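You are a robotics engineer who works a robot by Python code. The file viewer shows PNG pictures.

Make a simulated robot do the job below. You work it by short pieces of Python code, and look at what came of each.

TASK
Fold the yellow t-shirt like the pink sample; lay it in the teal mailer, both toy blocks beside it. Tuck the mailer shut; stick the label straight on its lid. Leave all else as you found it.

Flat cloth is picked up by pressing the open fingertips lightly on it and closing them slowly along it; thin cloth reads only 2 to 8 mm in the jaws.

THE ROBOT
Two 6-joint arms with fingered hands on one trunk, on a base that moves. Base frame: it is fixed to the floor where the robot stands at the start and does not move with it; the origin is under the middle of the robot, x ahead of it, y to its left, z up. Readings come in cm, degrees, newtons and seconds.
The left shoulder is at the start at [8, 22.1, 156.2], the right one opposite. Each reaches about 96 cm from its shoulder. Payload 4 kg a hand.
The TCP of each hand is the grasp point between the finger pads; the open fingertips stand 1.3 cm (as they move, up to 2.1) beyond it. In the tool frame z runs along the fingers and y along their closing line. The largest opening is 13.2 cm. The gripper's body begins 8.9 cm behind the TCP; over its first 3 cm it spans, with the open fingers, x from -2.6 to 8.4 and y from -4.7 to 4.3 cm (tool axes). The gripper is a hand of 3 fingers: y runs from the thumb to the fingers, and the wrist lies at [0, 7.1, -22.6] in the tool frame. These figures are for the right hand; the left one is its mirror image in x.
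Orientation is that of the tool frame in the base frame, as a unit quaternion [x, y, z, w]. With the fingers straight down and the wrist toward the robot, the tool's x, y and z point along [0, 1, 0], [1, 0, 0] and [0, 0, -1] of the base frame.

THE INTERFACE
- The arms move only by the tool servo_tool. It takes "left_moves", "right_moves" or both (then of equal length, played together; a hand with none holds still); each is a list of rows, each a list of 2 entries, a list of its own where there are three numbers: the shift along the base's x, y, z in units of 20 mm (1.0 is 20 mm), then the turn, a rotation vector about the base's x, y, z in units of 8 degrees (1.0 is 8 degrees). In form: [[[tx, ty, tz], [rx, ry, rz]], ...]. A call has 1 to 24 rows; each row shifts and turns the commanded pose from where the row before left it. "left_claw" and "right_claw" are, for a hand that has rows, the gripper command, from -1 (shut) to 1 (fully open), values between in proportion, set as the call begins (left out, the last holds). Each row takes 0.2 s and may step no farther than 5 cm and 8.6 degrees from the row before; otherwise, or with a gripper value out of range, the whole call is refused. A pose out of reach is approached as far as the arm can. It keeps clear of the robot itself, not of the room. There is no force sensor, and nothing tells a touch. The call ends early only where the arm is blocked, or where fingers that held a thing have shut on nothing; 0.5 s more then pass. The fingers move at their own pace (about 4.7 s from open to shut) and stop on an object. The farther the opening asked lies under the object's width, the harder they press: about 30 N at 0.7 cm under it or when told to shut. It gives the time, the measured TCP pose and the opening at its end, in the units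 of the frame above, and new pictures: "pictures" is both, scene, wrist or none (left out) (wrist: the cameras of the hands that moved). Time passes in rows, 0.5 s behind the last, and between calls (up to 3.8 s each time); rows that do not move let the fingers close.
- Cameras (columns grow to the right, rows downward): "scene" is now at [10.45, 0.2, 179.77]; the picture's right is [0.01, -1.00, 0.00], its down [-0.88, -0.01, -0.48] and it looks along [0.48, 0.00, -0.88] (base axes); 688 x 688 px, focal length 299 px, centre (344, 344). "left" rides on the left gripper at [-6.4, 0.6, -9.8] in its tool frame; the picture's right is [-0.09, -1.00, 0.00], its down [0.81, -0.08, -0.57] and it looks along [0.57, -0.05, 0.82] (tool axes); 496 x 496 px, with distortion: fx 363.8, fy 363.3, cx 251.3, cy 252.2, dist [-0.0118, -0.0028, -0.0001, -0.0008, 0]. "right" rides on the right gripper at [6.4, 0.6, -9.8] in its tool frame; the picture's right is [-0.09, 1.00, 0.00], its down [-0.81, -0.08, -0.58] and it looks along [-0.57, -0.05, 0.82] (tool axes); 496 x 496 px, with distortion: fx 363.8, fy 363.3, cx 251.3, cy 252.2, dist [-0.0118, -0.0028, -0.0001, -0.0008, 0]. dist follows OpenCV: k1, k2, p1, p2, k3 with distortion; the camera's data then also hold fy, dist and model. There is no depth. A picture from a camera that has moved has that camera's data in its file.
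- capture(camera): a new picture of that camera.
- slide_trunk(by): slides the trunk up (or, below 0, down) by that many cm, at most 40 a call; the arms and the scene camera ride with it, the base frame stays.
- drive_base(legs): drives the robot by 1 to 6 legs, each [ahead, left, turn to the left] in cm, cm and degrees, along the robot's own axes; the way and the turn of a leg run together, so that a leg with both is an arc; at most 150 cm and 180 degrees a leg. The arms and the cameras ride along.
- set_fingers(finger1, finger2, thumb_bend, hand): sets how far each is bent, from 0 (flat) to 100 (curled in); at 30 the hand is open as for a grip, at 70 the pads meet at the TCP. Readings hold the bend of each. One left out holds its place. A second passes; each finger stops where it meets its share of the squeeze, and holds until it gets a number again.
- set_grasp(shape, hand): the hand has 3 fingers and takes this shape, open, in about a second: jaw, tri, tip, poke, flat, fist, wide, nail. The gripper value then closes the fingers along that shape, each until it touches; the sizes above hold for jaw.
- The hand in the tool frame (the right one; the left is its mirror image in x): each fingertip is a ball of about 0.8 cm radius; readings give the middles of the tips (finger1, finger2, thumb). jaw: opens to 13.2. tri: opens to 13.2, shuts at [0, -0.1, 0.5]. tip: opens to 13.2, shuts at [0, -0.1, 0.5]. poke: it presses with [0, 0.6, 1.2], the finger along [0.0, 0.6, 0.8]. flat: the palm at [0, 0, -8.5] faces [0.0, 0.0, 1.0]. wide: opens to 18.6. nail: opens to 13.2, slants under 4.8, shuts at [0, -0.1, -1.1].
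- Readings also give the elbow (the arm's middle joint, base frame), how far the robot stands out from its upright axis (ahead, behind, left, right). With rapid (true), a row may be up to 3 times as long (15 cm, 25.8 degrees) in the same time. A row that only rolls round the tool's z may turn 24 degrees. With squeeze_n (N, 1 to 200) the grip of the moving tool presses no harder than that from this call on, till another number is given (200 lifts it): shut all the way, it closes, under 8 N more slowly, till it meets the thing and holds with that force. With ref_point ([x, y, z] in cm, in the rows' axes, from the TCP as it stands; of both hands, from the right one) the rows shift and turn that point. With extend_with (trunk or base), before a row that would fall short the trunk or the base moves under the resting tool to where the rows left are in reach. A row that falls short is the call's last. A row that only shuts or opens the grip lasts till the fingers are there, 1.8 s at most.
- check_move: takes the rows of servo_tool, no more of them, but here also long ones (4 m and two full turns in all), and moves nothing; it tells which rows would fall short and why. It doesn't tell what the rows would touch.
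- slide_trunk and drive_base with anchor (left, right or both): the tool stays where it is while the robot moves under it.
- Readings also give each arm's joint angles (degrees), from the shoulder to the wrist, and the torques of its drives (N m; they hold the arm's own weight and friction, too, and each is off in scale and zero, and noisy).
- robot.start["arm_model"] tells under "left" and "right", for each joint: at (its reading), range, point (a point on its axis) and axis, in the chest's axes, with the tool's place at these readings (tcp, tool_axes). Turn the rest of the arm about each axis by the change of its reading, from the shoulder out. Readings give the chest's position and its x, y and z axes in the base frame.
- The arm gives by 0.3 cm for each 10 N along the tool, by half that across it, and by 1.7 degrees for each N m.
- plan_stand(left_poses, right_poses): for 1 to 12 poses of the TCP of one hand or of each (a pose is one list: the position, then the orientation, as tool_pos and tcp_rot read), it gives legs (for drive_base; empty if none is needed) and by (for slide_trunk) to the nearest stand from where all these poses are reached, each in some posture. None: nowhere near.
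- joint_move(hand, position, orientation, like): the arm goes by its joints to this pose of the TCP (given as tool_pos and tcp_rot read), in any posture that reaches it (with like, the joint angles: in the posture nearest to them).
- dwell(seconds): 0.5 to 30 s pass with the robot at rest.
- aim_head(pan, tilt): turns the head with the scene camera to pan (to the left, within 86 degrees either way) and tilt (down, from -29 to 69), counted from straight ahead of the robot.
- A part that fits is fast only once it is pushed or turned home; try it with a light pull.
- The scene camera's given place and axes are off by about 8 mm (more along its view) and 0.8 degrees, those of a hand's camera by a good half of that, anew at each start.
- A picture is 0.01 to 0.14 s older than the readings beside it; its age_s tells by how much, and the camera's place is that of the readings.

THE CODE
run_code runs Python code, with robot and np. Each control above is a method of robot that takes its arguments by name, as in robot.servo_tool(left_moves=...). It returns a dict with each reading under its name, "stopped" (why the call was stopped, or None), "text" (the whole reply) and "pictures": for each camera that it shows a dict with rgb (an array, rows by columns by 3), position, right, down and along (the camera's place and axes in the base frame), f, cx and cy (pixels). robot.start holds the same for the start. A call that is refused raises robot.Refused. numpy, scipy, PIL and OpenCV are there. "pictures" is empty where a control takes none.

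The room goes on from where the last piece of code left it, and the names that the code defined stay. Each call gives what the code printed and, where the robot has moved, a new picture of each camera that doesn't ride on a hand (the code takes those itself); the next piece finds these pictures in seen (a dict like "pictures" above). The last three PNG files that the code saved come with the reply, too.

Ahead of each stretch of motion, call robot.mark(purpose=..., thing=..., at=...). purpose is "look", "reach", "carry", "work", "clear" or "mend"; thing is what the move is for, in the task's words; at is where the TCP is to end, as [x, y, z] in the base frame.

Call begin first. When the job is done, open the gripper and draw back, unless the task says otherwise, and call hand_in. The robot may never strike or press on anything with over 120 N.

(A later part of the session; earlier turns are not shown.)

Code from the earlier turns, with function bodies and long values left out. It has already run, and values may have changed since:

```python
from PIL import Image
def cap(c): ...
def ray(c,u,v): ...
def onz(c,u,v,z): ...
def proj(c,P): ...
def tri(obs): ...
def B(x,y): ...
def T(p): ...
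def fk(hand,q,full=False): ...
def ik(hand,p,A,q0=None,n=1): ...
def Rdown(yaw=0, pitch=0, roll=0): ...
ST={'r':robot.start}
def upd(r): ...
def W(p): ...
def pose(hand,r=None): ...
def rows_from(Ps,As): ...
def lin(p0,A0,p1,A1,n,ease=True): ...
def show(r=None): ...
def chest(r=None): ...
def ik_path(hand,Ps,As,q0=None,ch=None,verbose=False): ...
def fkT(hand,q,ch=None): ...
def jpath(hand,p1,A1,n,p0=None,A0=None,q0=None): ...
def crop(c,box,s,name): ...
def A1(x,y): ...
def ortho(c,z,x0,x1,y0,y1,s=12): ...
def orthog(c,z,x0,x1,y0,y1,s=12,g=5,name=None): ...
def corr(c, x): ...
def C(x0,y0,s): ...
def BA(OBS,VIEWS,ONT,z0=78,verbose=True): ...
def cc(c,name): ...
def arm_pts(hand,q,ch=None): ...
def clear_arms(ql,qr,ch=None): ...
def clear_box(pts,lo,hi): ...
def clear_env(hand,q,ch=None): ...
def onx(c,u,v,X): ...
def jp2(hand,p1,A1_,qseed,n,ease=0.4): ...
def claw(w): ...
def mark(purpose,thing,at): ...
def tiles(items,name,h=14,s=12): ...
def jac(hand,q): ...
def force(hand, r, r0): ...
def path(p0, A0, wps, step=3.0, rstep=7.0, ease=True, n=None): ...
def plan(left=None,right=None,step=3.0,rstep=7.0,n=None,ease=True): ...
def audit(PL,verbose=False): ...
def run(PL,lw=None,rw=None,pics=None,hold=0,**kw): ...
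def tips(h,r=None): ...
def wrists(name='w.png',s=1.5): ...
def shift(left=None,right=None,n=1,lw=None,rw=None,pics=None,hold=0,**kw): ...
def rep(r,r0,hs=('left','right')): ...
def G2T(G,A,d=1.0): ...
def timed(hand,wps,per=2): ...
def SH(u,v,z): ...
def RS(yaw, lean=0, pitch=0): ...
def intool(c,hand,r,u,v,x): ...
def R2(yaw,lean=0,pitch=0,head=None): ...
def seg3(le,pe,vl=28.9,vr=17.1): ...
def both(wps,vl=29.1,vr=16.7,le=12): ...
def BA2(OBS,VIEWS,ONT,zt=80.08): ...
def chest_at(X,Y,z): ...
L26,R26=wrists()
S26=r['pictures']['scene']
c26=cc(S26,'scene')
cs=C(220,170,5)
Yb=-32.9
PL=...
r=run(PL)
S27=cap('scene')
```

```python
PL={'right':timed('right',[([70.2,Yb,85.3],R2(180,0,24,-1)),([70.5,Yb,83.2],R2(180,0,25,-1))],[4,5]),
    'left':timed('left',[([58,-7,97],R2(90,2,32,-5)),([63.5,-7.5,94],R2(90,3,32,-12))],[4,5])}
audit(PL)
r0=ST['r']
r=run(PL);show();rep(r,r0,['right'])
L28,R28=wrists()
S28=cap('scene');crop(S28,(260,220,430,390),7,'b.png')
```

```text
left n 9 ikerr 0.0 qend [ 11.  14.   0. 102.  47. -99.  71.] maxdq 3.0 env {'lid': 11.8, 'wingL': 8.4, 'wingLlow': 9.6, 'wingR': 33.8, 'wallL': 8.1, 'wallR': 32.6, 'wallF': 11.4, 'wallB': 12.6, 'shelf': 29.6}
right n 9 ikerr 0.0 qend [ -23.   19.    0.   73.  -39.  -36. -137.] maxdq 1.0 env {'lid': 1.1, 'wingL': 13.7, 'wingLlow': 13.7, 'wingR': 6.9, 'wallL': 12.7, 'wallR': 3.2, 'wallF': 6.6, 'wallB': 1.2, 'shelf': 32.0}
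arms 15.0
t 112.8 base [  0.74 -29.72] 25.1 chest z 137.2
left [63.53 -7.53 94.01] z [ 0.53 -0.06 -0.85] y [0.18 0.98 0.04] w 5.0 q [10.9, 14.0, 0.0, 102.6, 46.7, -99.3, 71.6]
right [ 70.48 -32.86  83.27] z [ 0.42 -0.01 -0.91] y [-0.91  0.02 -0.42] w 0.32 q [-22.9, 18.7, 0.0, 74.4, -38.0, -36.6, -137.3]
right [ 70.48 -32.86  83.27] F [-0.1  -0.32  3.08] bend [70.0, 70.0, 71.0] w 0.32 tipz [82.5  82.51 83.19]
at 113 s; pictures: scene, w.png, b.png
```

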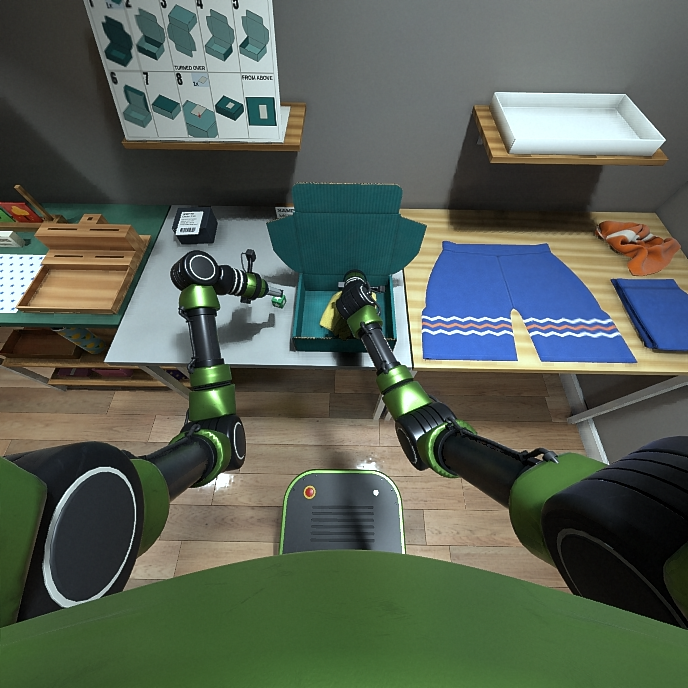

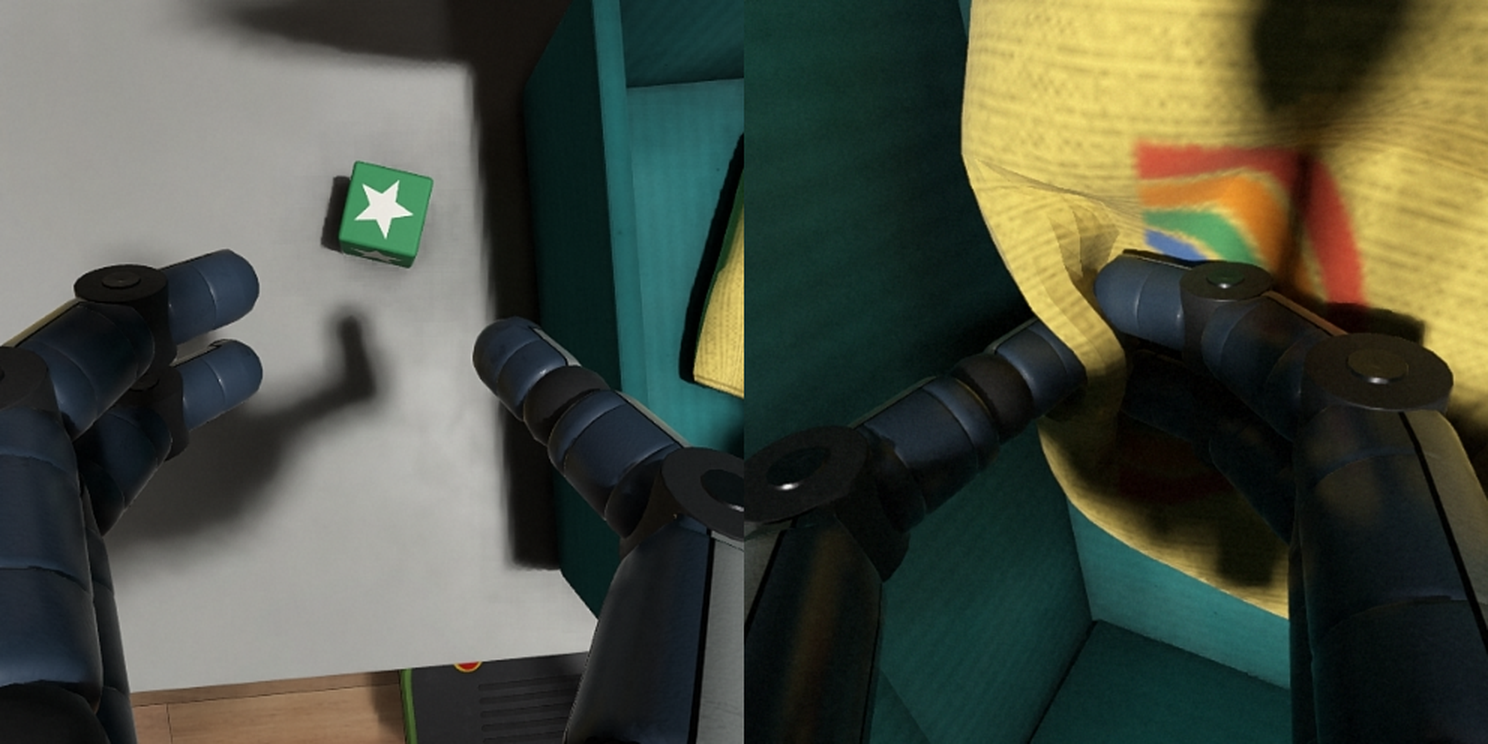

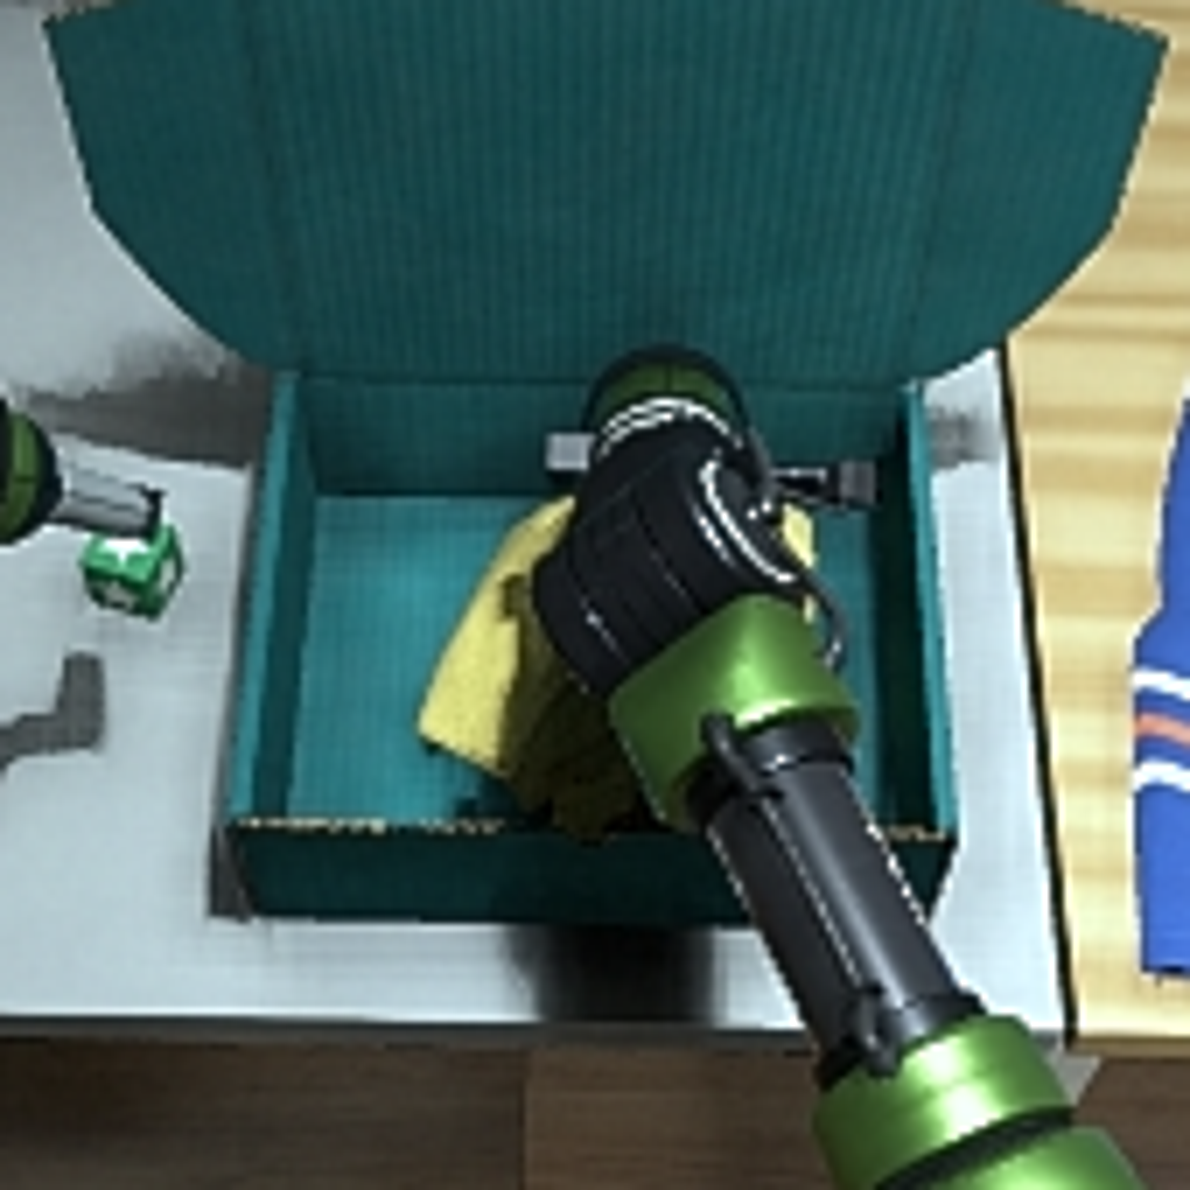

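```python
mark('clear','yellow t-shirt',[60,-44,101])
PL={'right':timed('right',[([69.9,Yb,83.6],R2(180,0,25,-1))],[4])}
r=run(PL,rw=3.2)
PL={'right':timed('right',[([68.5,Yb,88],R2(180,0,25,-1)),([65,-37,95.5],R2(172,0,22,-1)),([61,-44,101],R2(165,0,20,-1))],[4,4,5])}
audit(PL)
r=run(PL);show()
L29,R29=wrists()
S29=cap('scene');crop(S29,(260,220,430,390),7,'b.png')
```

```text
right n 13 ikerr 0.0 qend [ -15.   11.    0.  118.  -24.  -74. -153.] maxdq 5.0 env {'lid': 1.6, 'wingL': 13.9, 'wingLlow': 13.9, 'wingR': 7.4, 'wallL': 12.9, 'wallR': 3.6, 'wallF': 6.9, 'wallB': 1.8, 'shelf': 33.0}
arms 15.5
t 117.8 base [  0.74 -29.72] 25.1 chest z 137.2
left [63.52 -7.56 94.03] z [ 0.53 -0.06 -0.85] y [0.18 0.98 0.04] w 5.0 q [10.9, 14.0, 0.0, 102.5, 46.8, -99.3, 71.6]
right [ 60.87 -44.02 100.75] z [ 0.34 -0.   -0.94] y [-0.9   0.27 -0.33] w 3.2 q [-14.6, 10.4, 0.0, 118.9, -23.3, -73.7, -153.0]
at 118 s; pictures: scene, w.png, b.png
```

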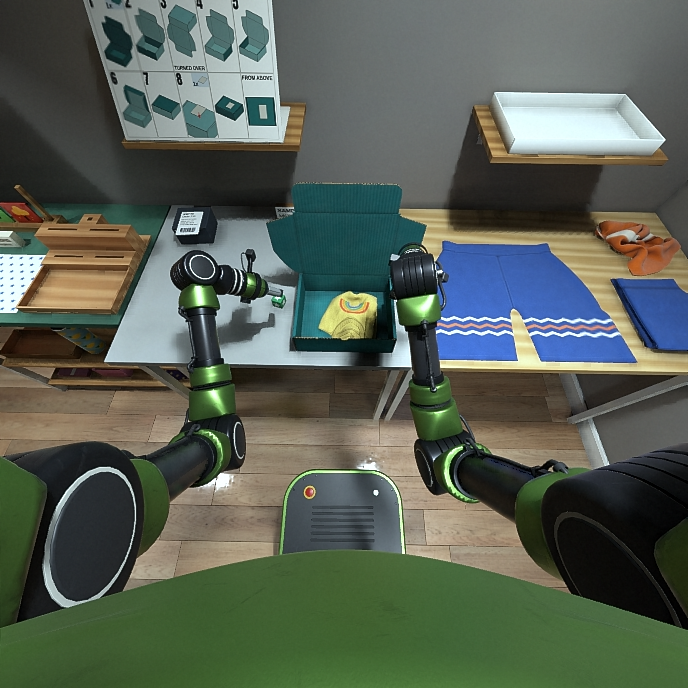

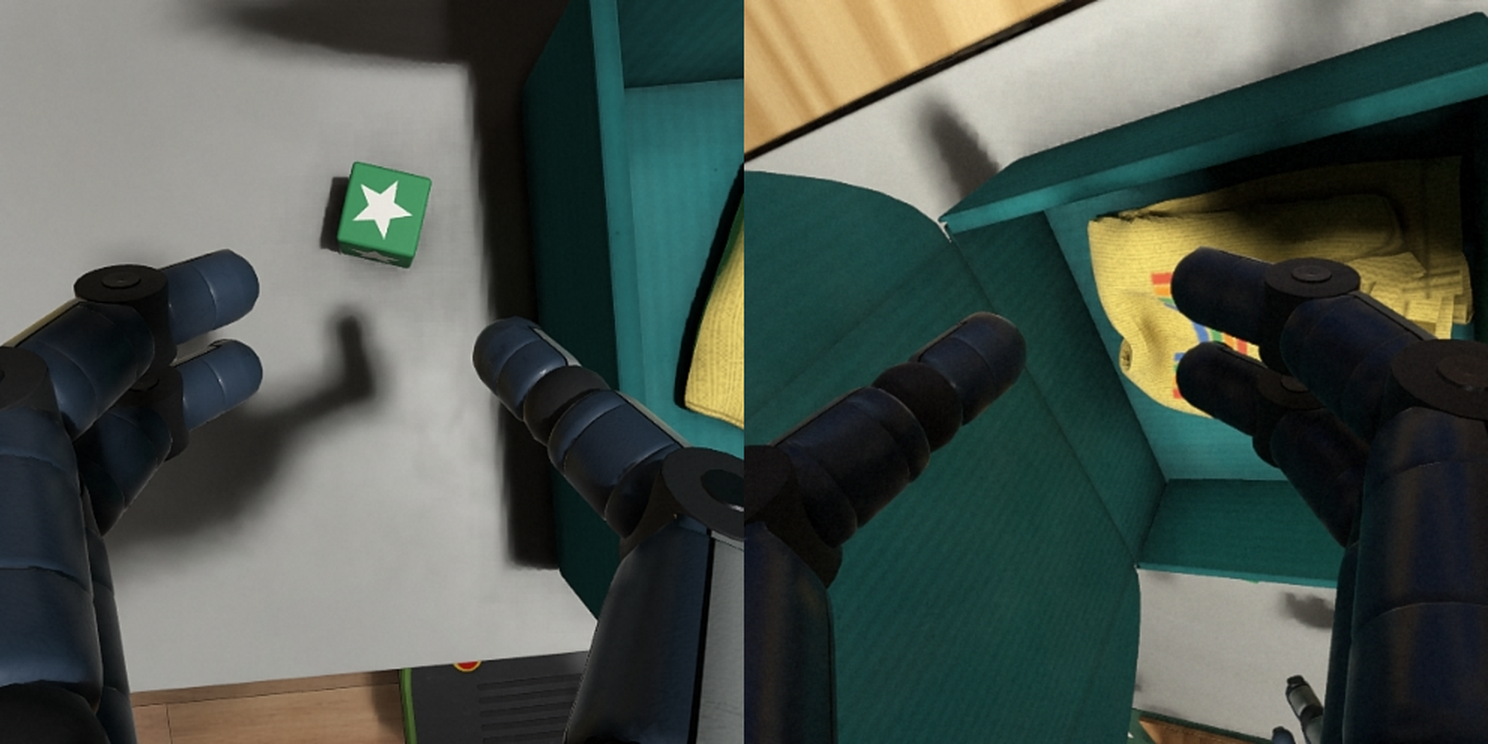

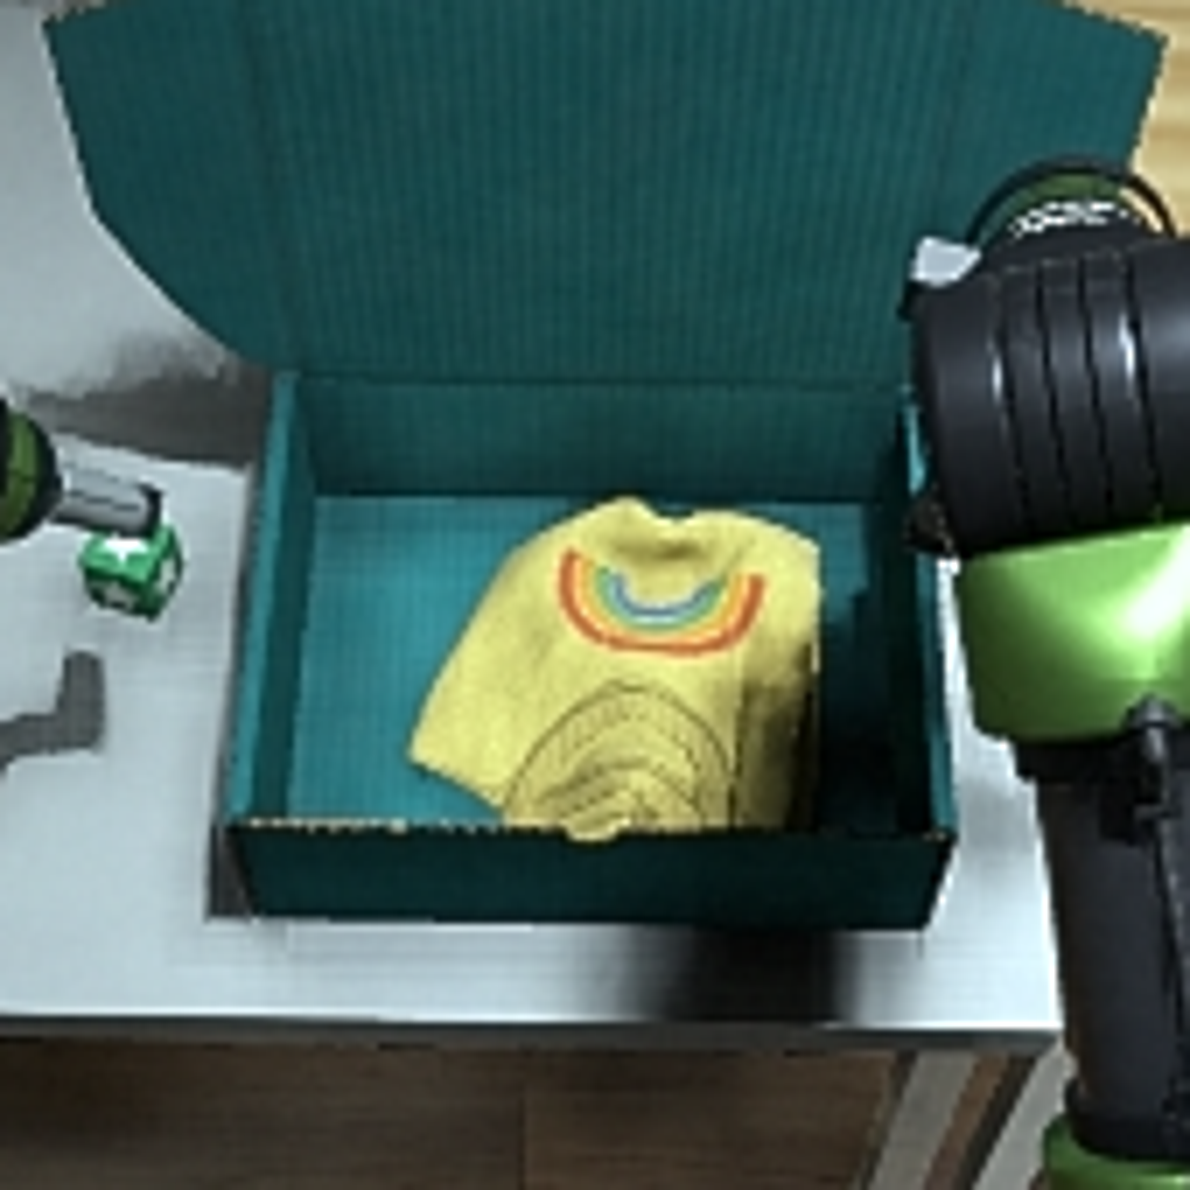

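```python
o1=orthog(cc(S29,'scene'),81.5,50,78,-46,-14,26,g=2)
o2=orthog(cc(R29,'right'),81.3,50,78,-46,-14,26,g=2)
Image.fromarray(np.hstack([o1,np.clip(o2*1.7,0,255).astype(np.uint8)])).save('a.png')
im=Image.fromarray(np.clip((R29['rgb']/255.)**.55*255,0,255).astype(np.uint8)).crop((200,70,496,330)).resize((1332,1170),Image.BICUBIC);im.save('b.png')
```

```text
at 118 s; pictures: a.png, b.png
```

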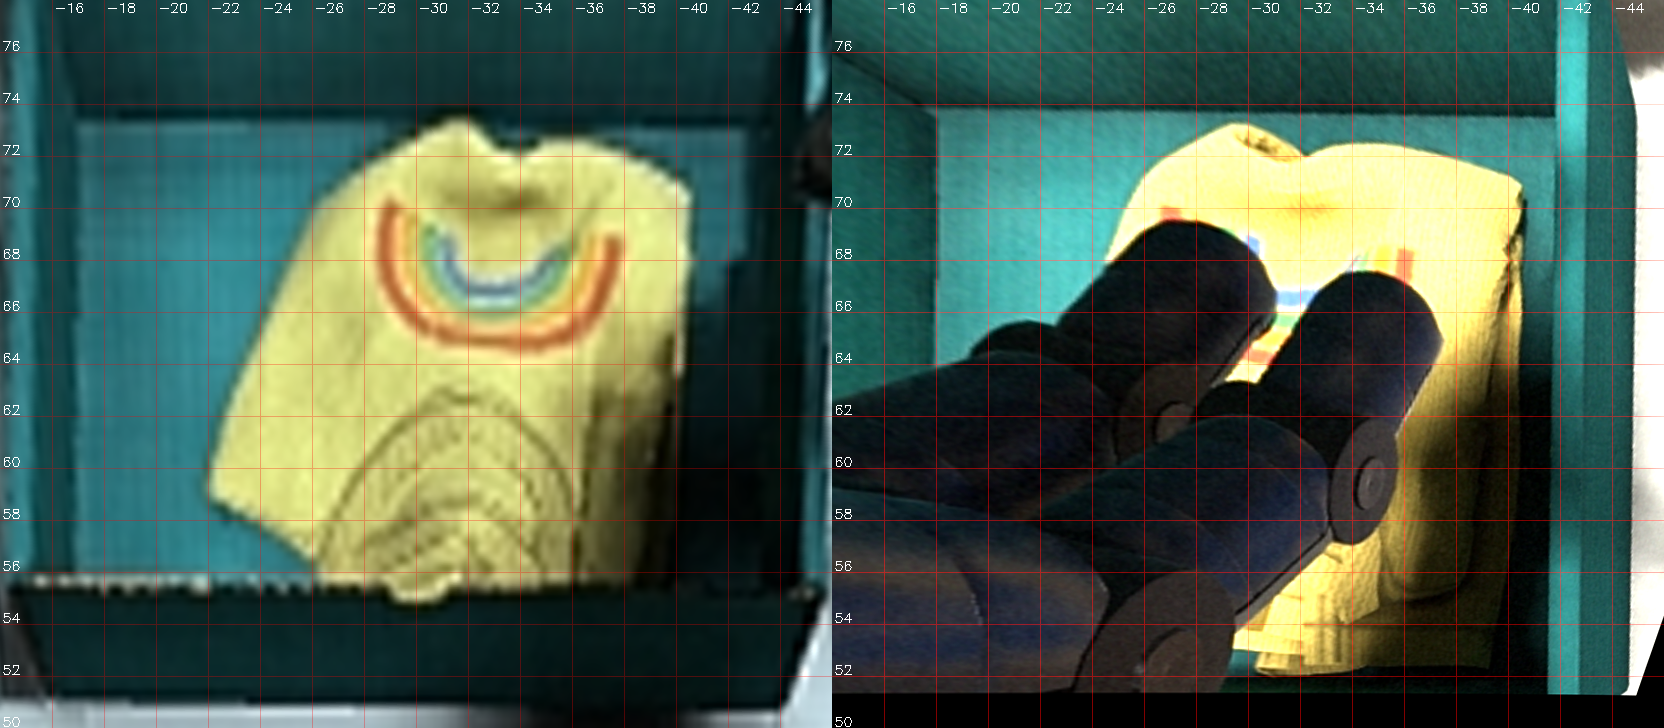

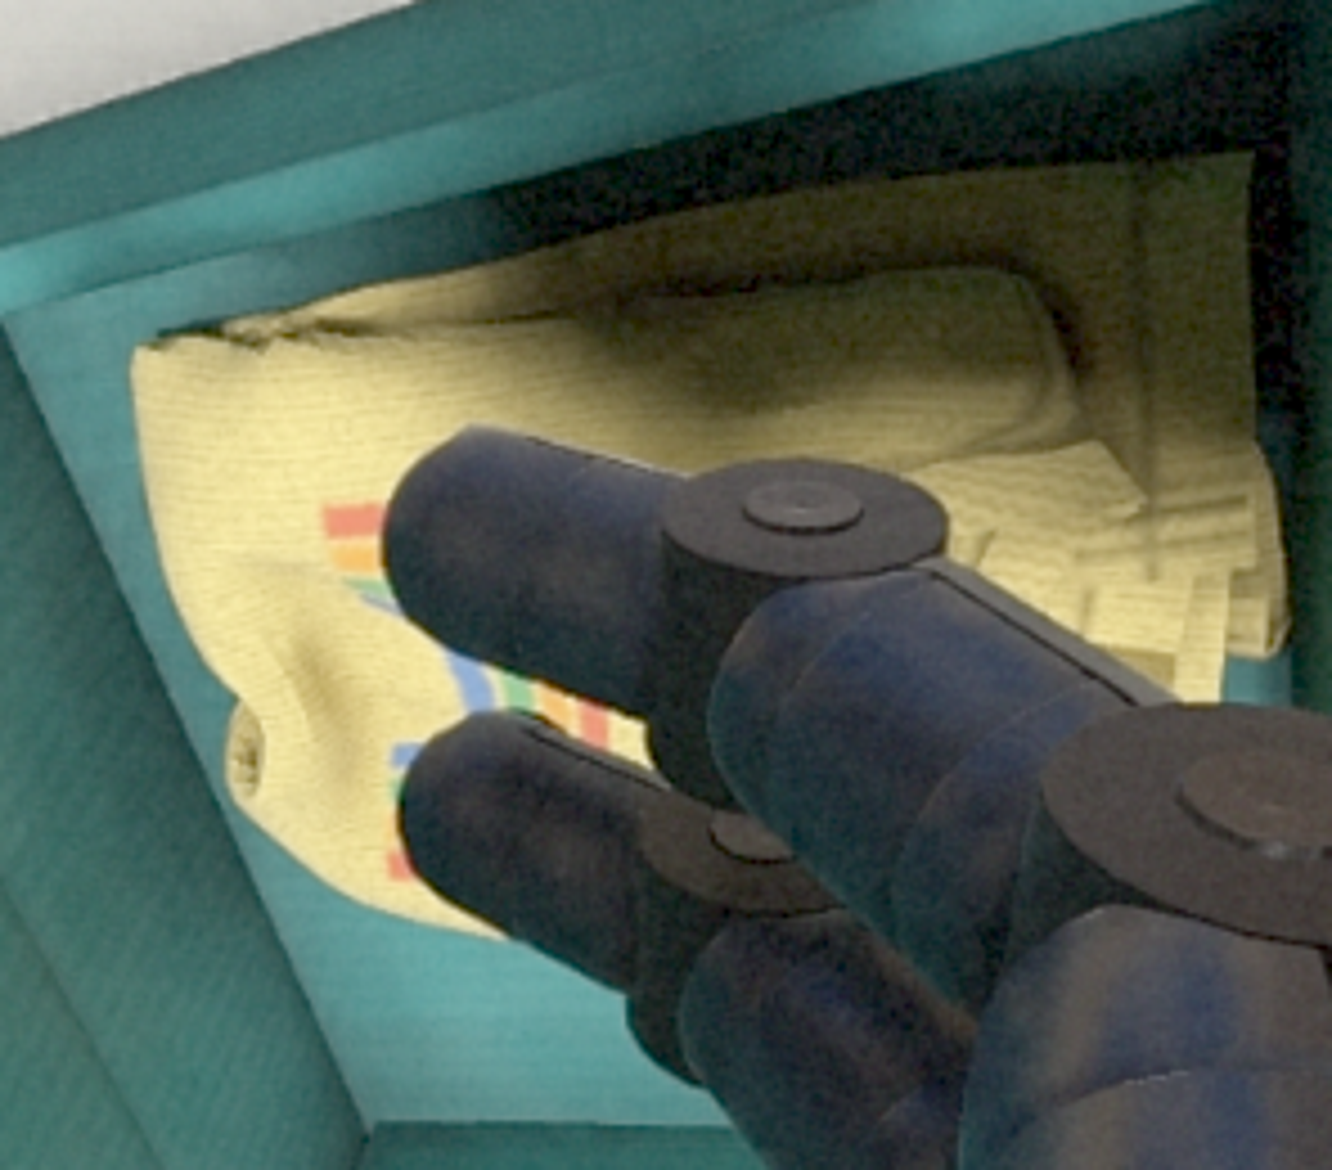

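```python
PL={'left':timed('left',[([58,-14,97],R2(90,-2,33,-6)),([51.5,-22.5,96],R2(90,-10,34,0))],[4,5])}
audit(PL)
mark('look','yellow t-shirt',[51.5,-22.5,96])
r=run(PL,lw=7);show()
L30=cap('left')
Image.fromarray(np.clip((L30['rgb']/255.)**.7*255,0,255).astype(np.uint8)).resize((1240,1240),Image.BICUBIC).save('a.png')
o=orthog(cc(L30,'left'),81.2,50,76,-46,-14,36,g=2);Image.fromarray(np.clip((o/255.)**.7*255,0,255).astype(np.uint8)).save('b.png')
```

```text
left n 9 ikerr 0.0 qend [ -7.  -6.   0. 126.  46. -83.  91.] maxdq 4.0 env {'lid': 11.7, 'wingL': 8.3, 'wingLlow': 9.6, 'wingR': 28.6, 'wallL': 6.9, 'wallR': 20.2, 'wallF': 5.9, 'wallB': 12.6, 'shelf': 29.6}
arms 15.6
t 120.2 base [  0.74 -29.72] 25.1 chest z 137.2
left [ 51.51 -22.46  95.99] z [ 0.55 -0.17 -0.82] y [ 0.1   0.98 -0.14] w 6.92 q [-6.8, -5.9, 0.0, 126.1, 46.3, -83.1, 90.8]
right [ 60.9  -44.03 100.76] z [ 0.34 -0.   -0.94] y [-0.9   0.27 -0.33] w 3.2 q [-14.6, 10.5, 0.0, 118.7, -23.4, -73.7, -153.0]
at 120 s; pictures: scene, a.png, b.png
```

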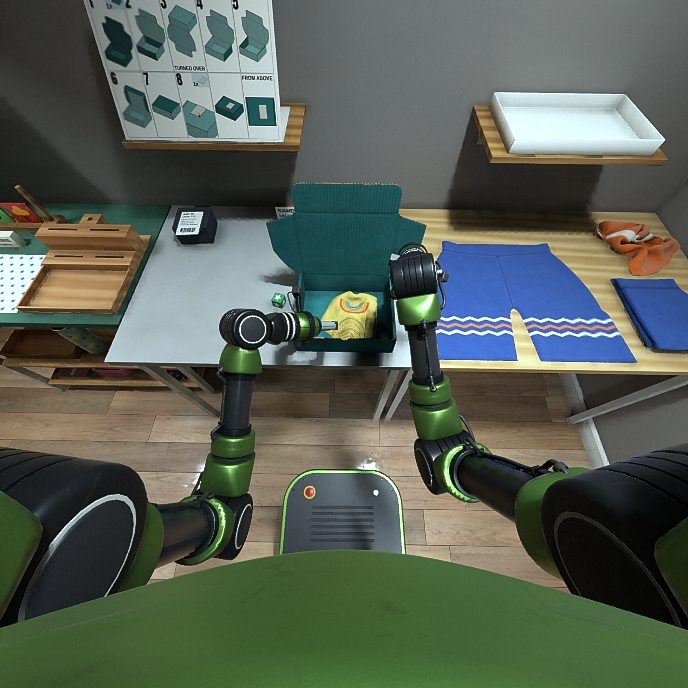

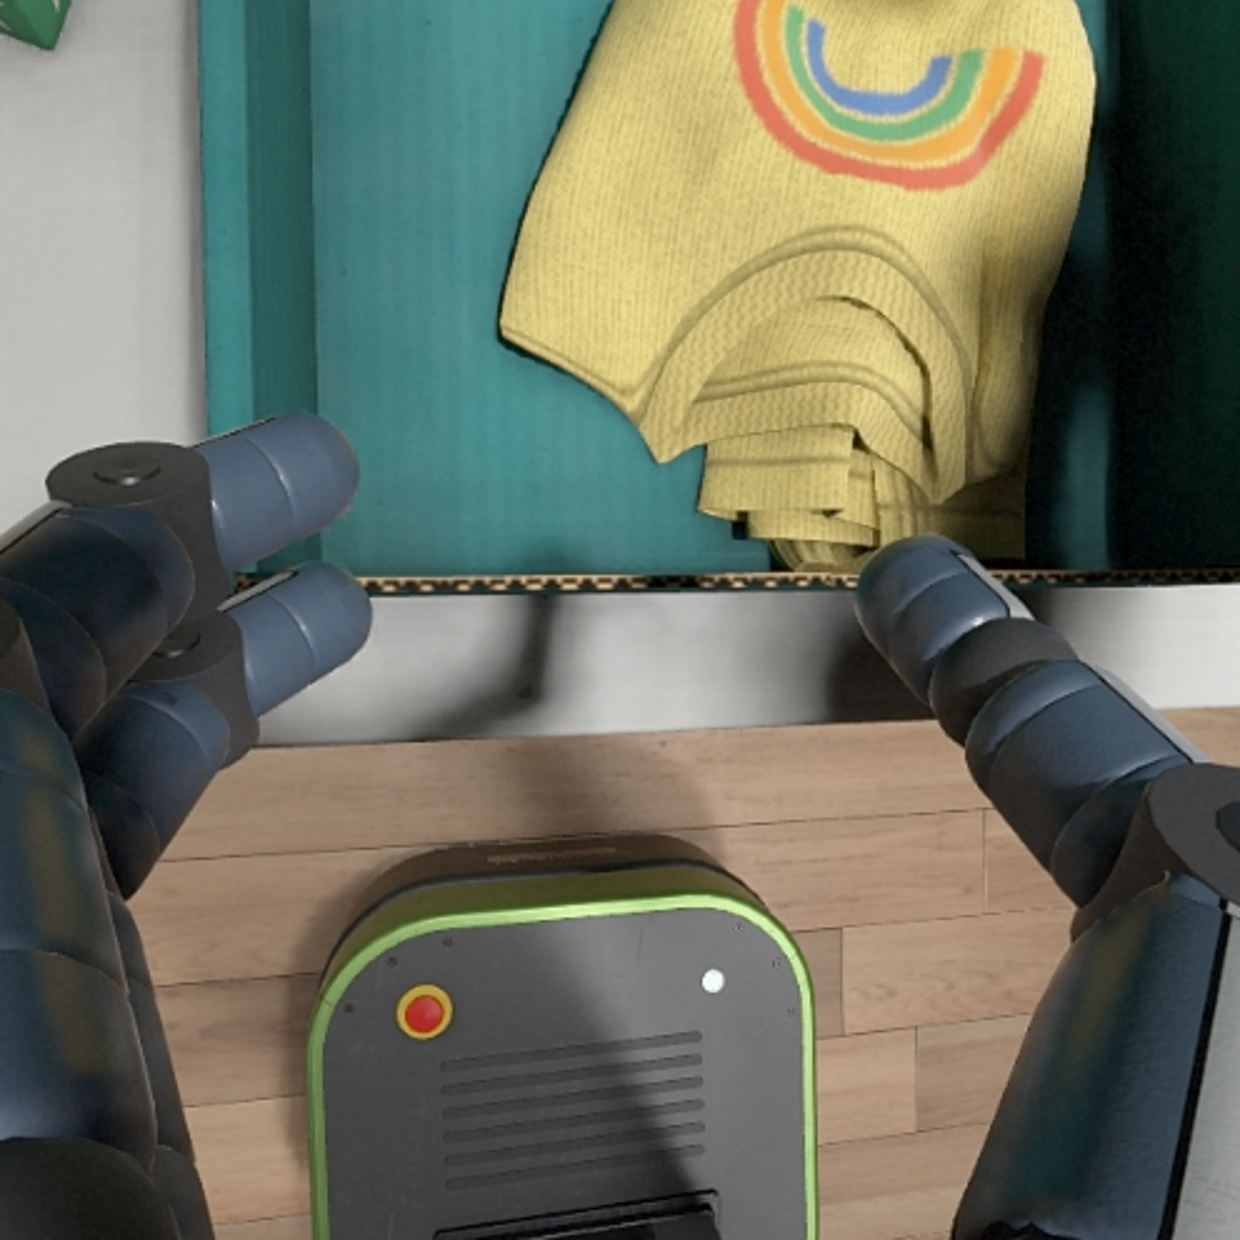

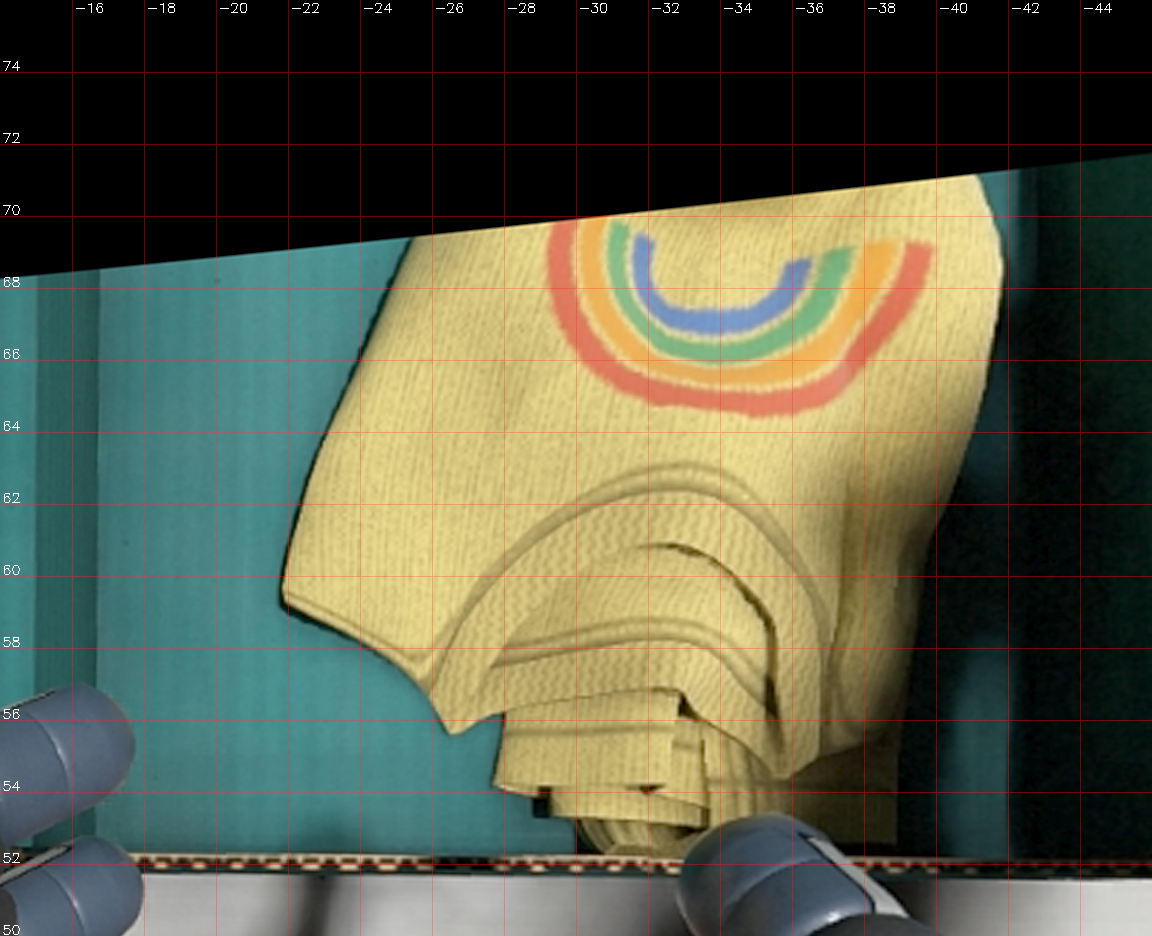

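```python
Ar=R2(180,4,0,-6)
PL={'right':timed('right',[([61,-39,93],R2(172,2,10,-3)),([61,-36.6,86],R2(180,4,2,-6)),([61,-36.5,82.8],Ar)],[4,4,4])}
Q=audit(PL)
for p,A in (([55.6,-29.3,82.4],R2(90,-6,-4,0)),([55.6,-24,82.4],R2(90,-2,-4,0)),([55.6,-29.3,87],R2(90,-6,0,0))):
    ql,e=ik_path('left',[p],[A]);qr,_=ik_path('right',[[62.3,-38,82.6]],[R2(180,4,0,-1)],q0=Q['right'][-1]);print(ql.round(),e,qr.round(),clear_arms(ql[0],qr[0]),clear_env('left',ql[0]))
```

```text
right n 12 ikerr 0.0 qend [ -18.   15.    0.   86.  -14.  -64. -153.] maxdq 3.0 env {'lid': 8.3, 'wingL': 19.9, 'wingLlow': 19.9, 'wingR': 9.7, 'wallL': 17.2, 'wallR': 2.0, 'wallF': 3.4, 'wallB': 8.3, 'shelf': 37.7}
arms 6.9
[[-14.  19.   0.  79.  45. -88. 108.]] [0.] [[ -15.   17.    0.   84.   -8.  -62. -161.]] 3.2333386379113778 {'lid': 8.8, 'wingL': 11.1, 'wingLlow': 13.0, 'wingR': 16.6, 'wallL': 6.7, 'wallR': 9.5, 'wallF': 1.4, 'wallB': 9.5, 'shelf': 32.8}
[[-10.  18.   0.  81.  42. -94. 106.]] [0.] [[ -15.   17.    0.   84.   -8.  -62. -161.]] 7.616279880877404 {'lid': 8.8, 'wingL': 10.6, 'wingLlow': 10.3, 'wingR': 20.4, 'wallL': 1.7, 'wallR': 14.5, 'wallF': 1.4, 'wallB': 9.5, 'shelf': 32.6}
[[-14.  18.   0.  89.  44. -92. 112.]] [0.] [[ -15.   17.    0.   84.   -8.  -62. -161.]] 2.684487982130925 {'lid': 9.5, 'wingL': 12.6, 'wingLlow': 13.7, 'wingR': 17.0, 'wallL': 7.3, 'wallR': 10.2, 'wallF': 1.6, 'wallB': 12.5, 'shelf': 33.6}
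at 120 s; pictures: none, as the robot has not moved
```

```python
mark('mend','yellow t-shirt',[62.3,-38,82.6])
r0=ST['r']
r=run(PL,rw=0);rep(r,r0,['right'])
r1=r
r=shift(right=[0,0,-.3],n=1);rep(r,r1,['right'])
L31,R31=wrists()
```

```text
right [ 60.97 -36.51  82.83] F [ 1.56  0.14 -2.68] bend [72.0, 72.0, 70.0] w 0.0 tipz [82.34 82.49 82.59]
right [ 60.96 -36.56  82.61] F [0.02 0.24 1.05] bend [72.0, 72.0, 70.0] w 0.0 tipz [82.12 82.27 82.37]
at 124 s; pictures: scene, w.png
```

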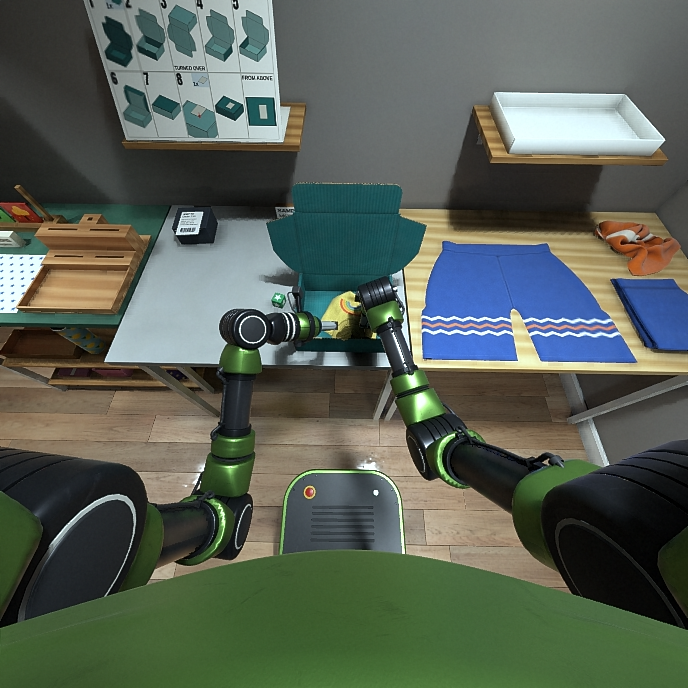

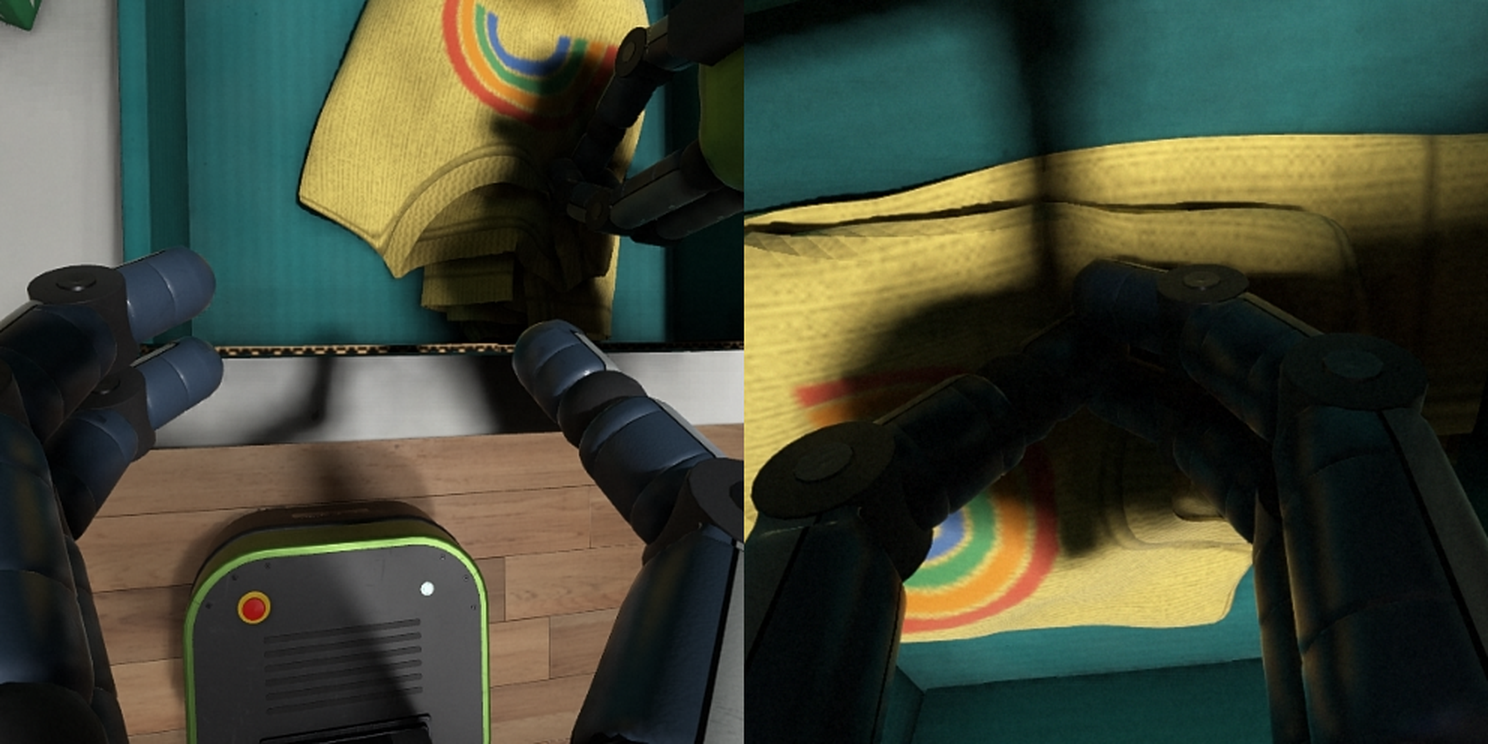

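```python
p,_=pose('right')
PL={'right':timed('right',[(p+[1.3,-1.5,0],R2(180,4,0,-1))],[6])}
r=run(PL);rep(r,r1,['right'])
L32,R32=wrists()
o=orthog(cc(L32,'left'),81.5,50,72,-46,-14,36,g=2);Image.fromarray(np.clip((o/255.)**.55*255,0,255).astype(np.uint8)).save('b.png')
```

```text
right [ 62.27 -37.97  82.54] F [-0.08  0.72 -0.32] bend [72.0, 72.0, 70.0] w 0.0 tipz [82.04 82.21 82.3 ]
at 126 s; pictures: scene, w.png, b.png
```

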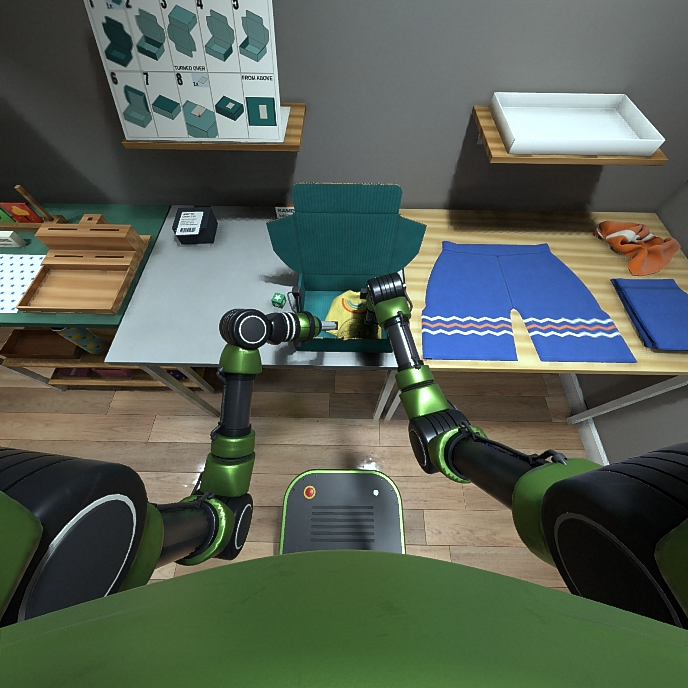

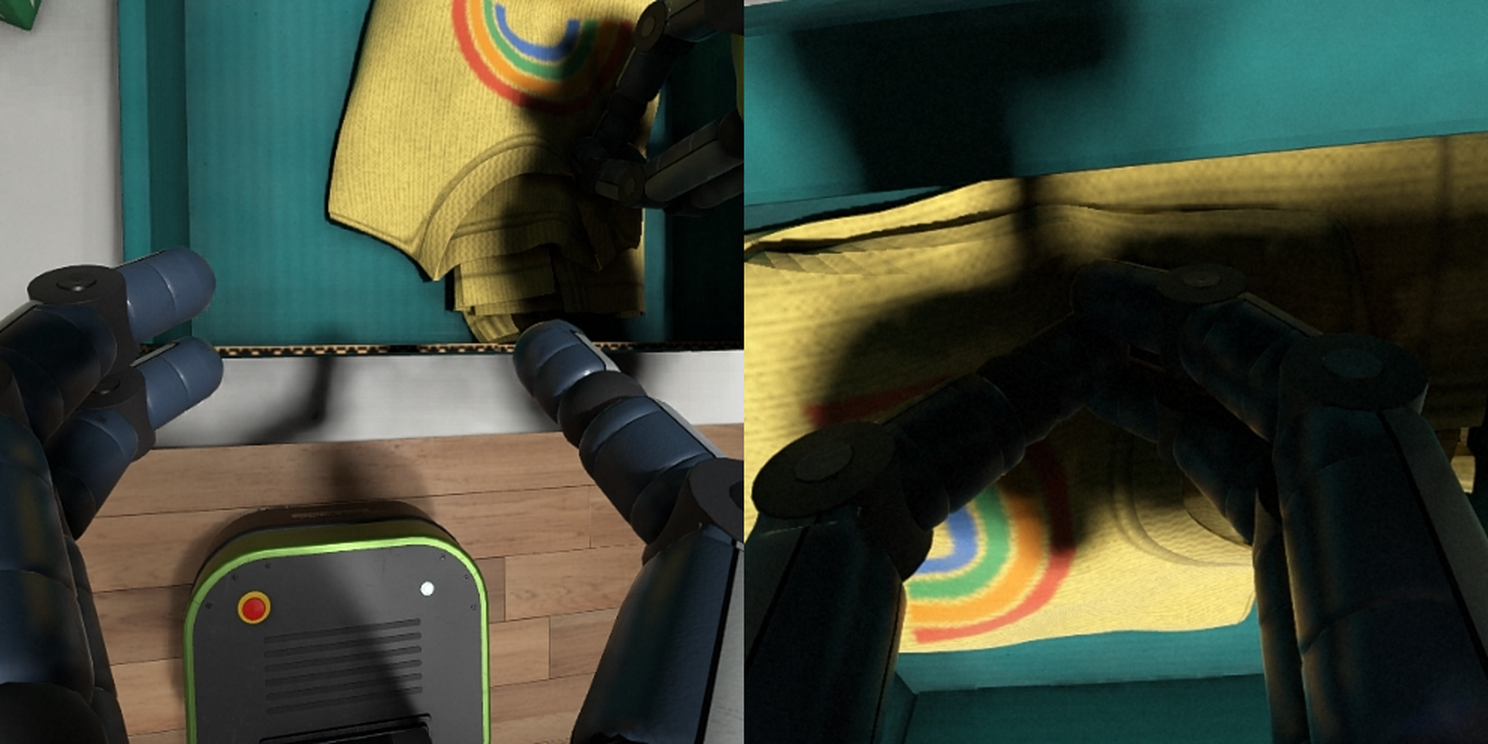

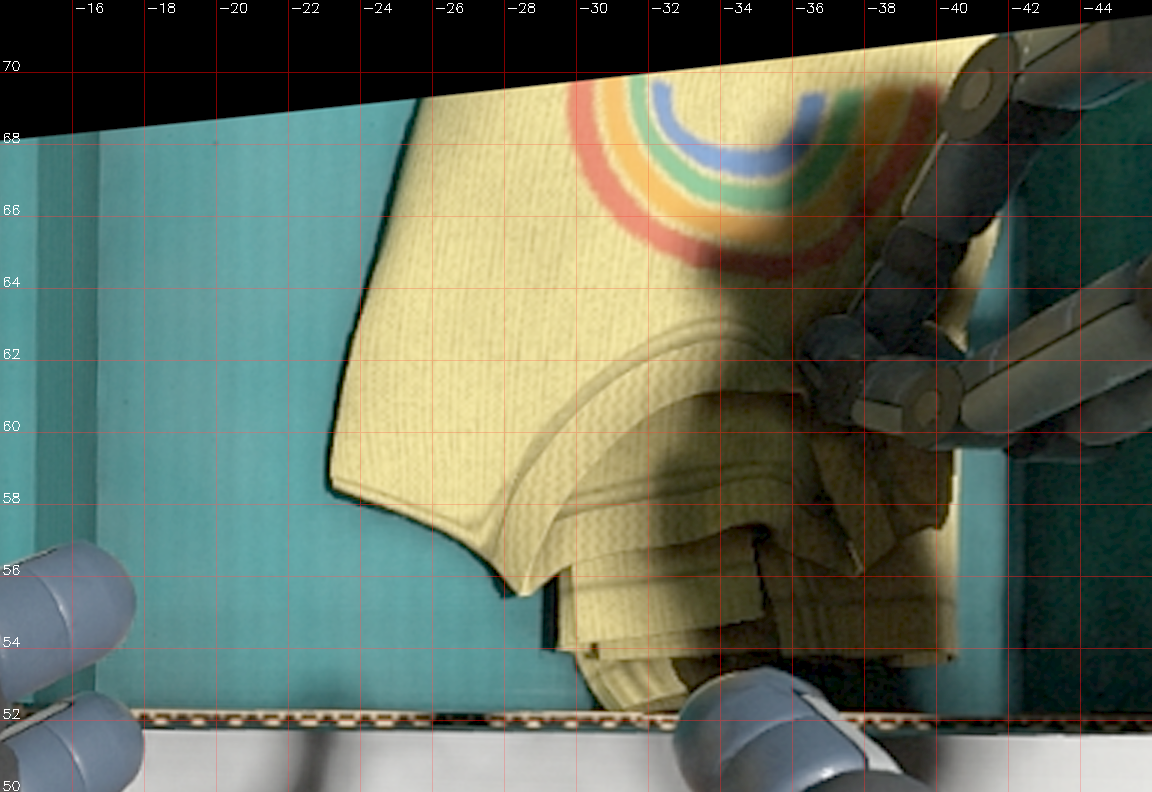

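```python
def gam(c,box,s,g=.5):
    a=Image.fromarray(c['rgb']).crop(box).resize((int((box[2]-box[0])*s),int((box[3]-box[1])*s)),Image.BICUBIC)
    return np.clip((np.array(a)/255.)**g*255,0,255).astype(np.uint8)
Image.fromarray(np.vstack([gam(L30,(260,150,430,245),8,.7),gam(L32,(275,150,445,245),8,.45)])).save('a.png')
Image.fromarray(gam(R29,(420,90,496,240),9,.6)).save('b.png')
```

```text
at 126 s; pictures: a.png, b.png
```

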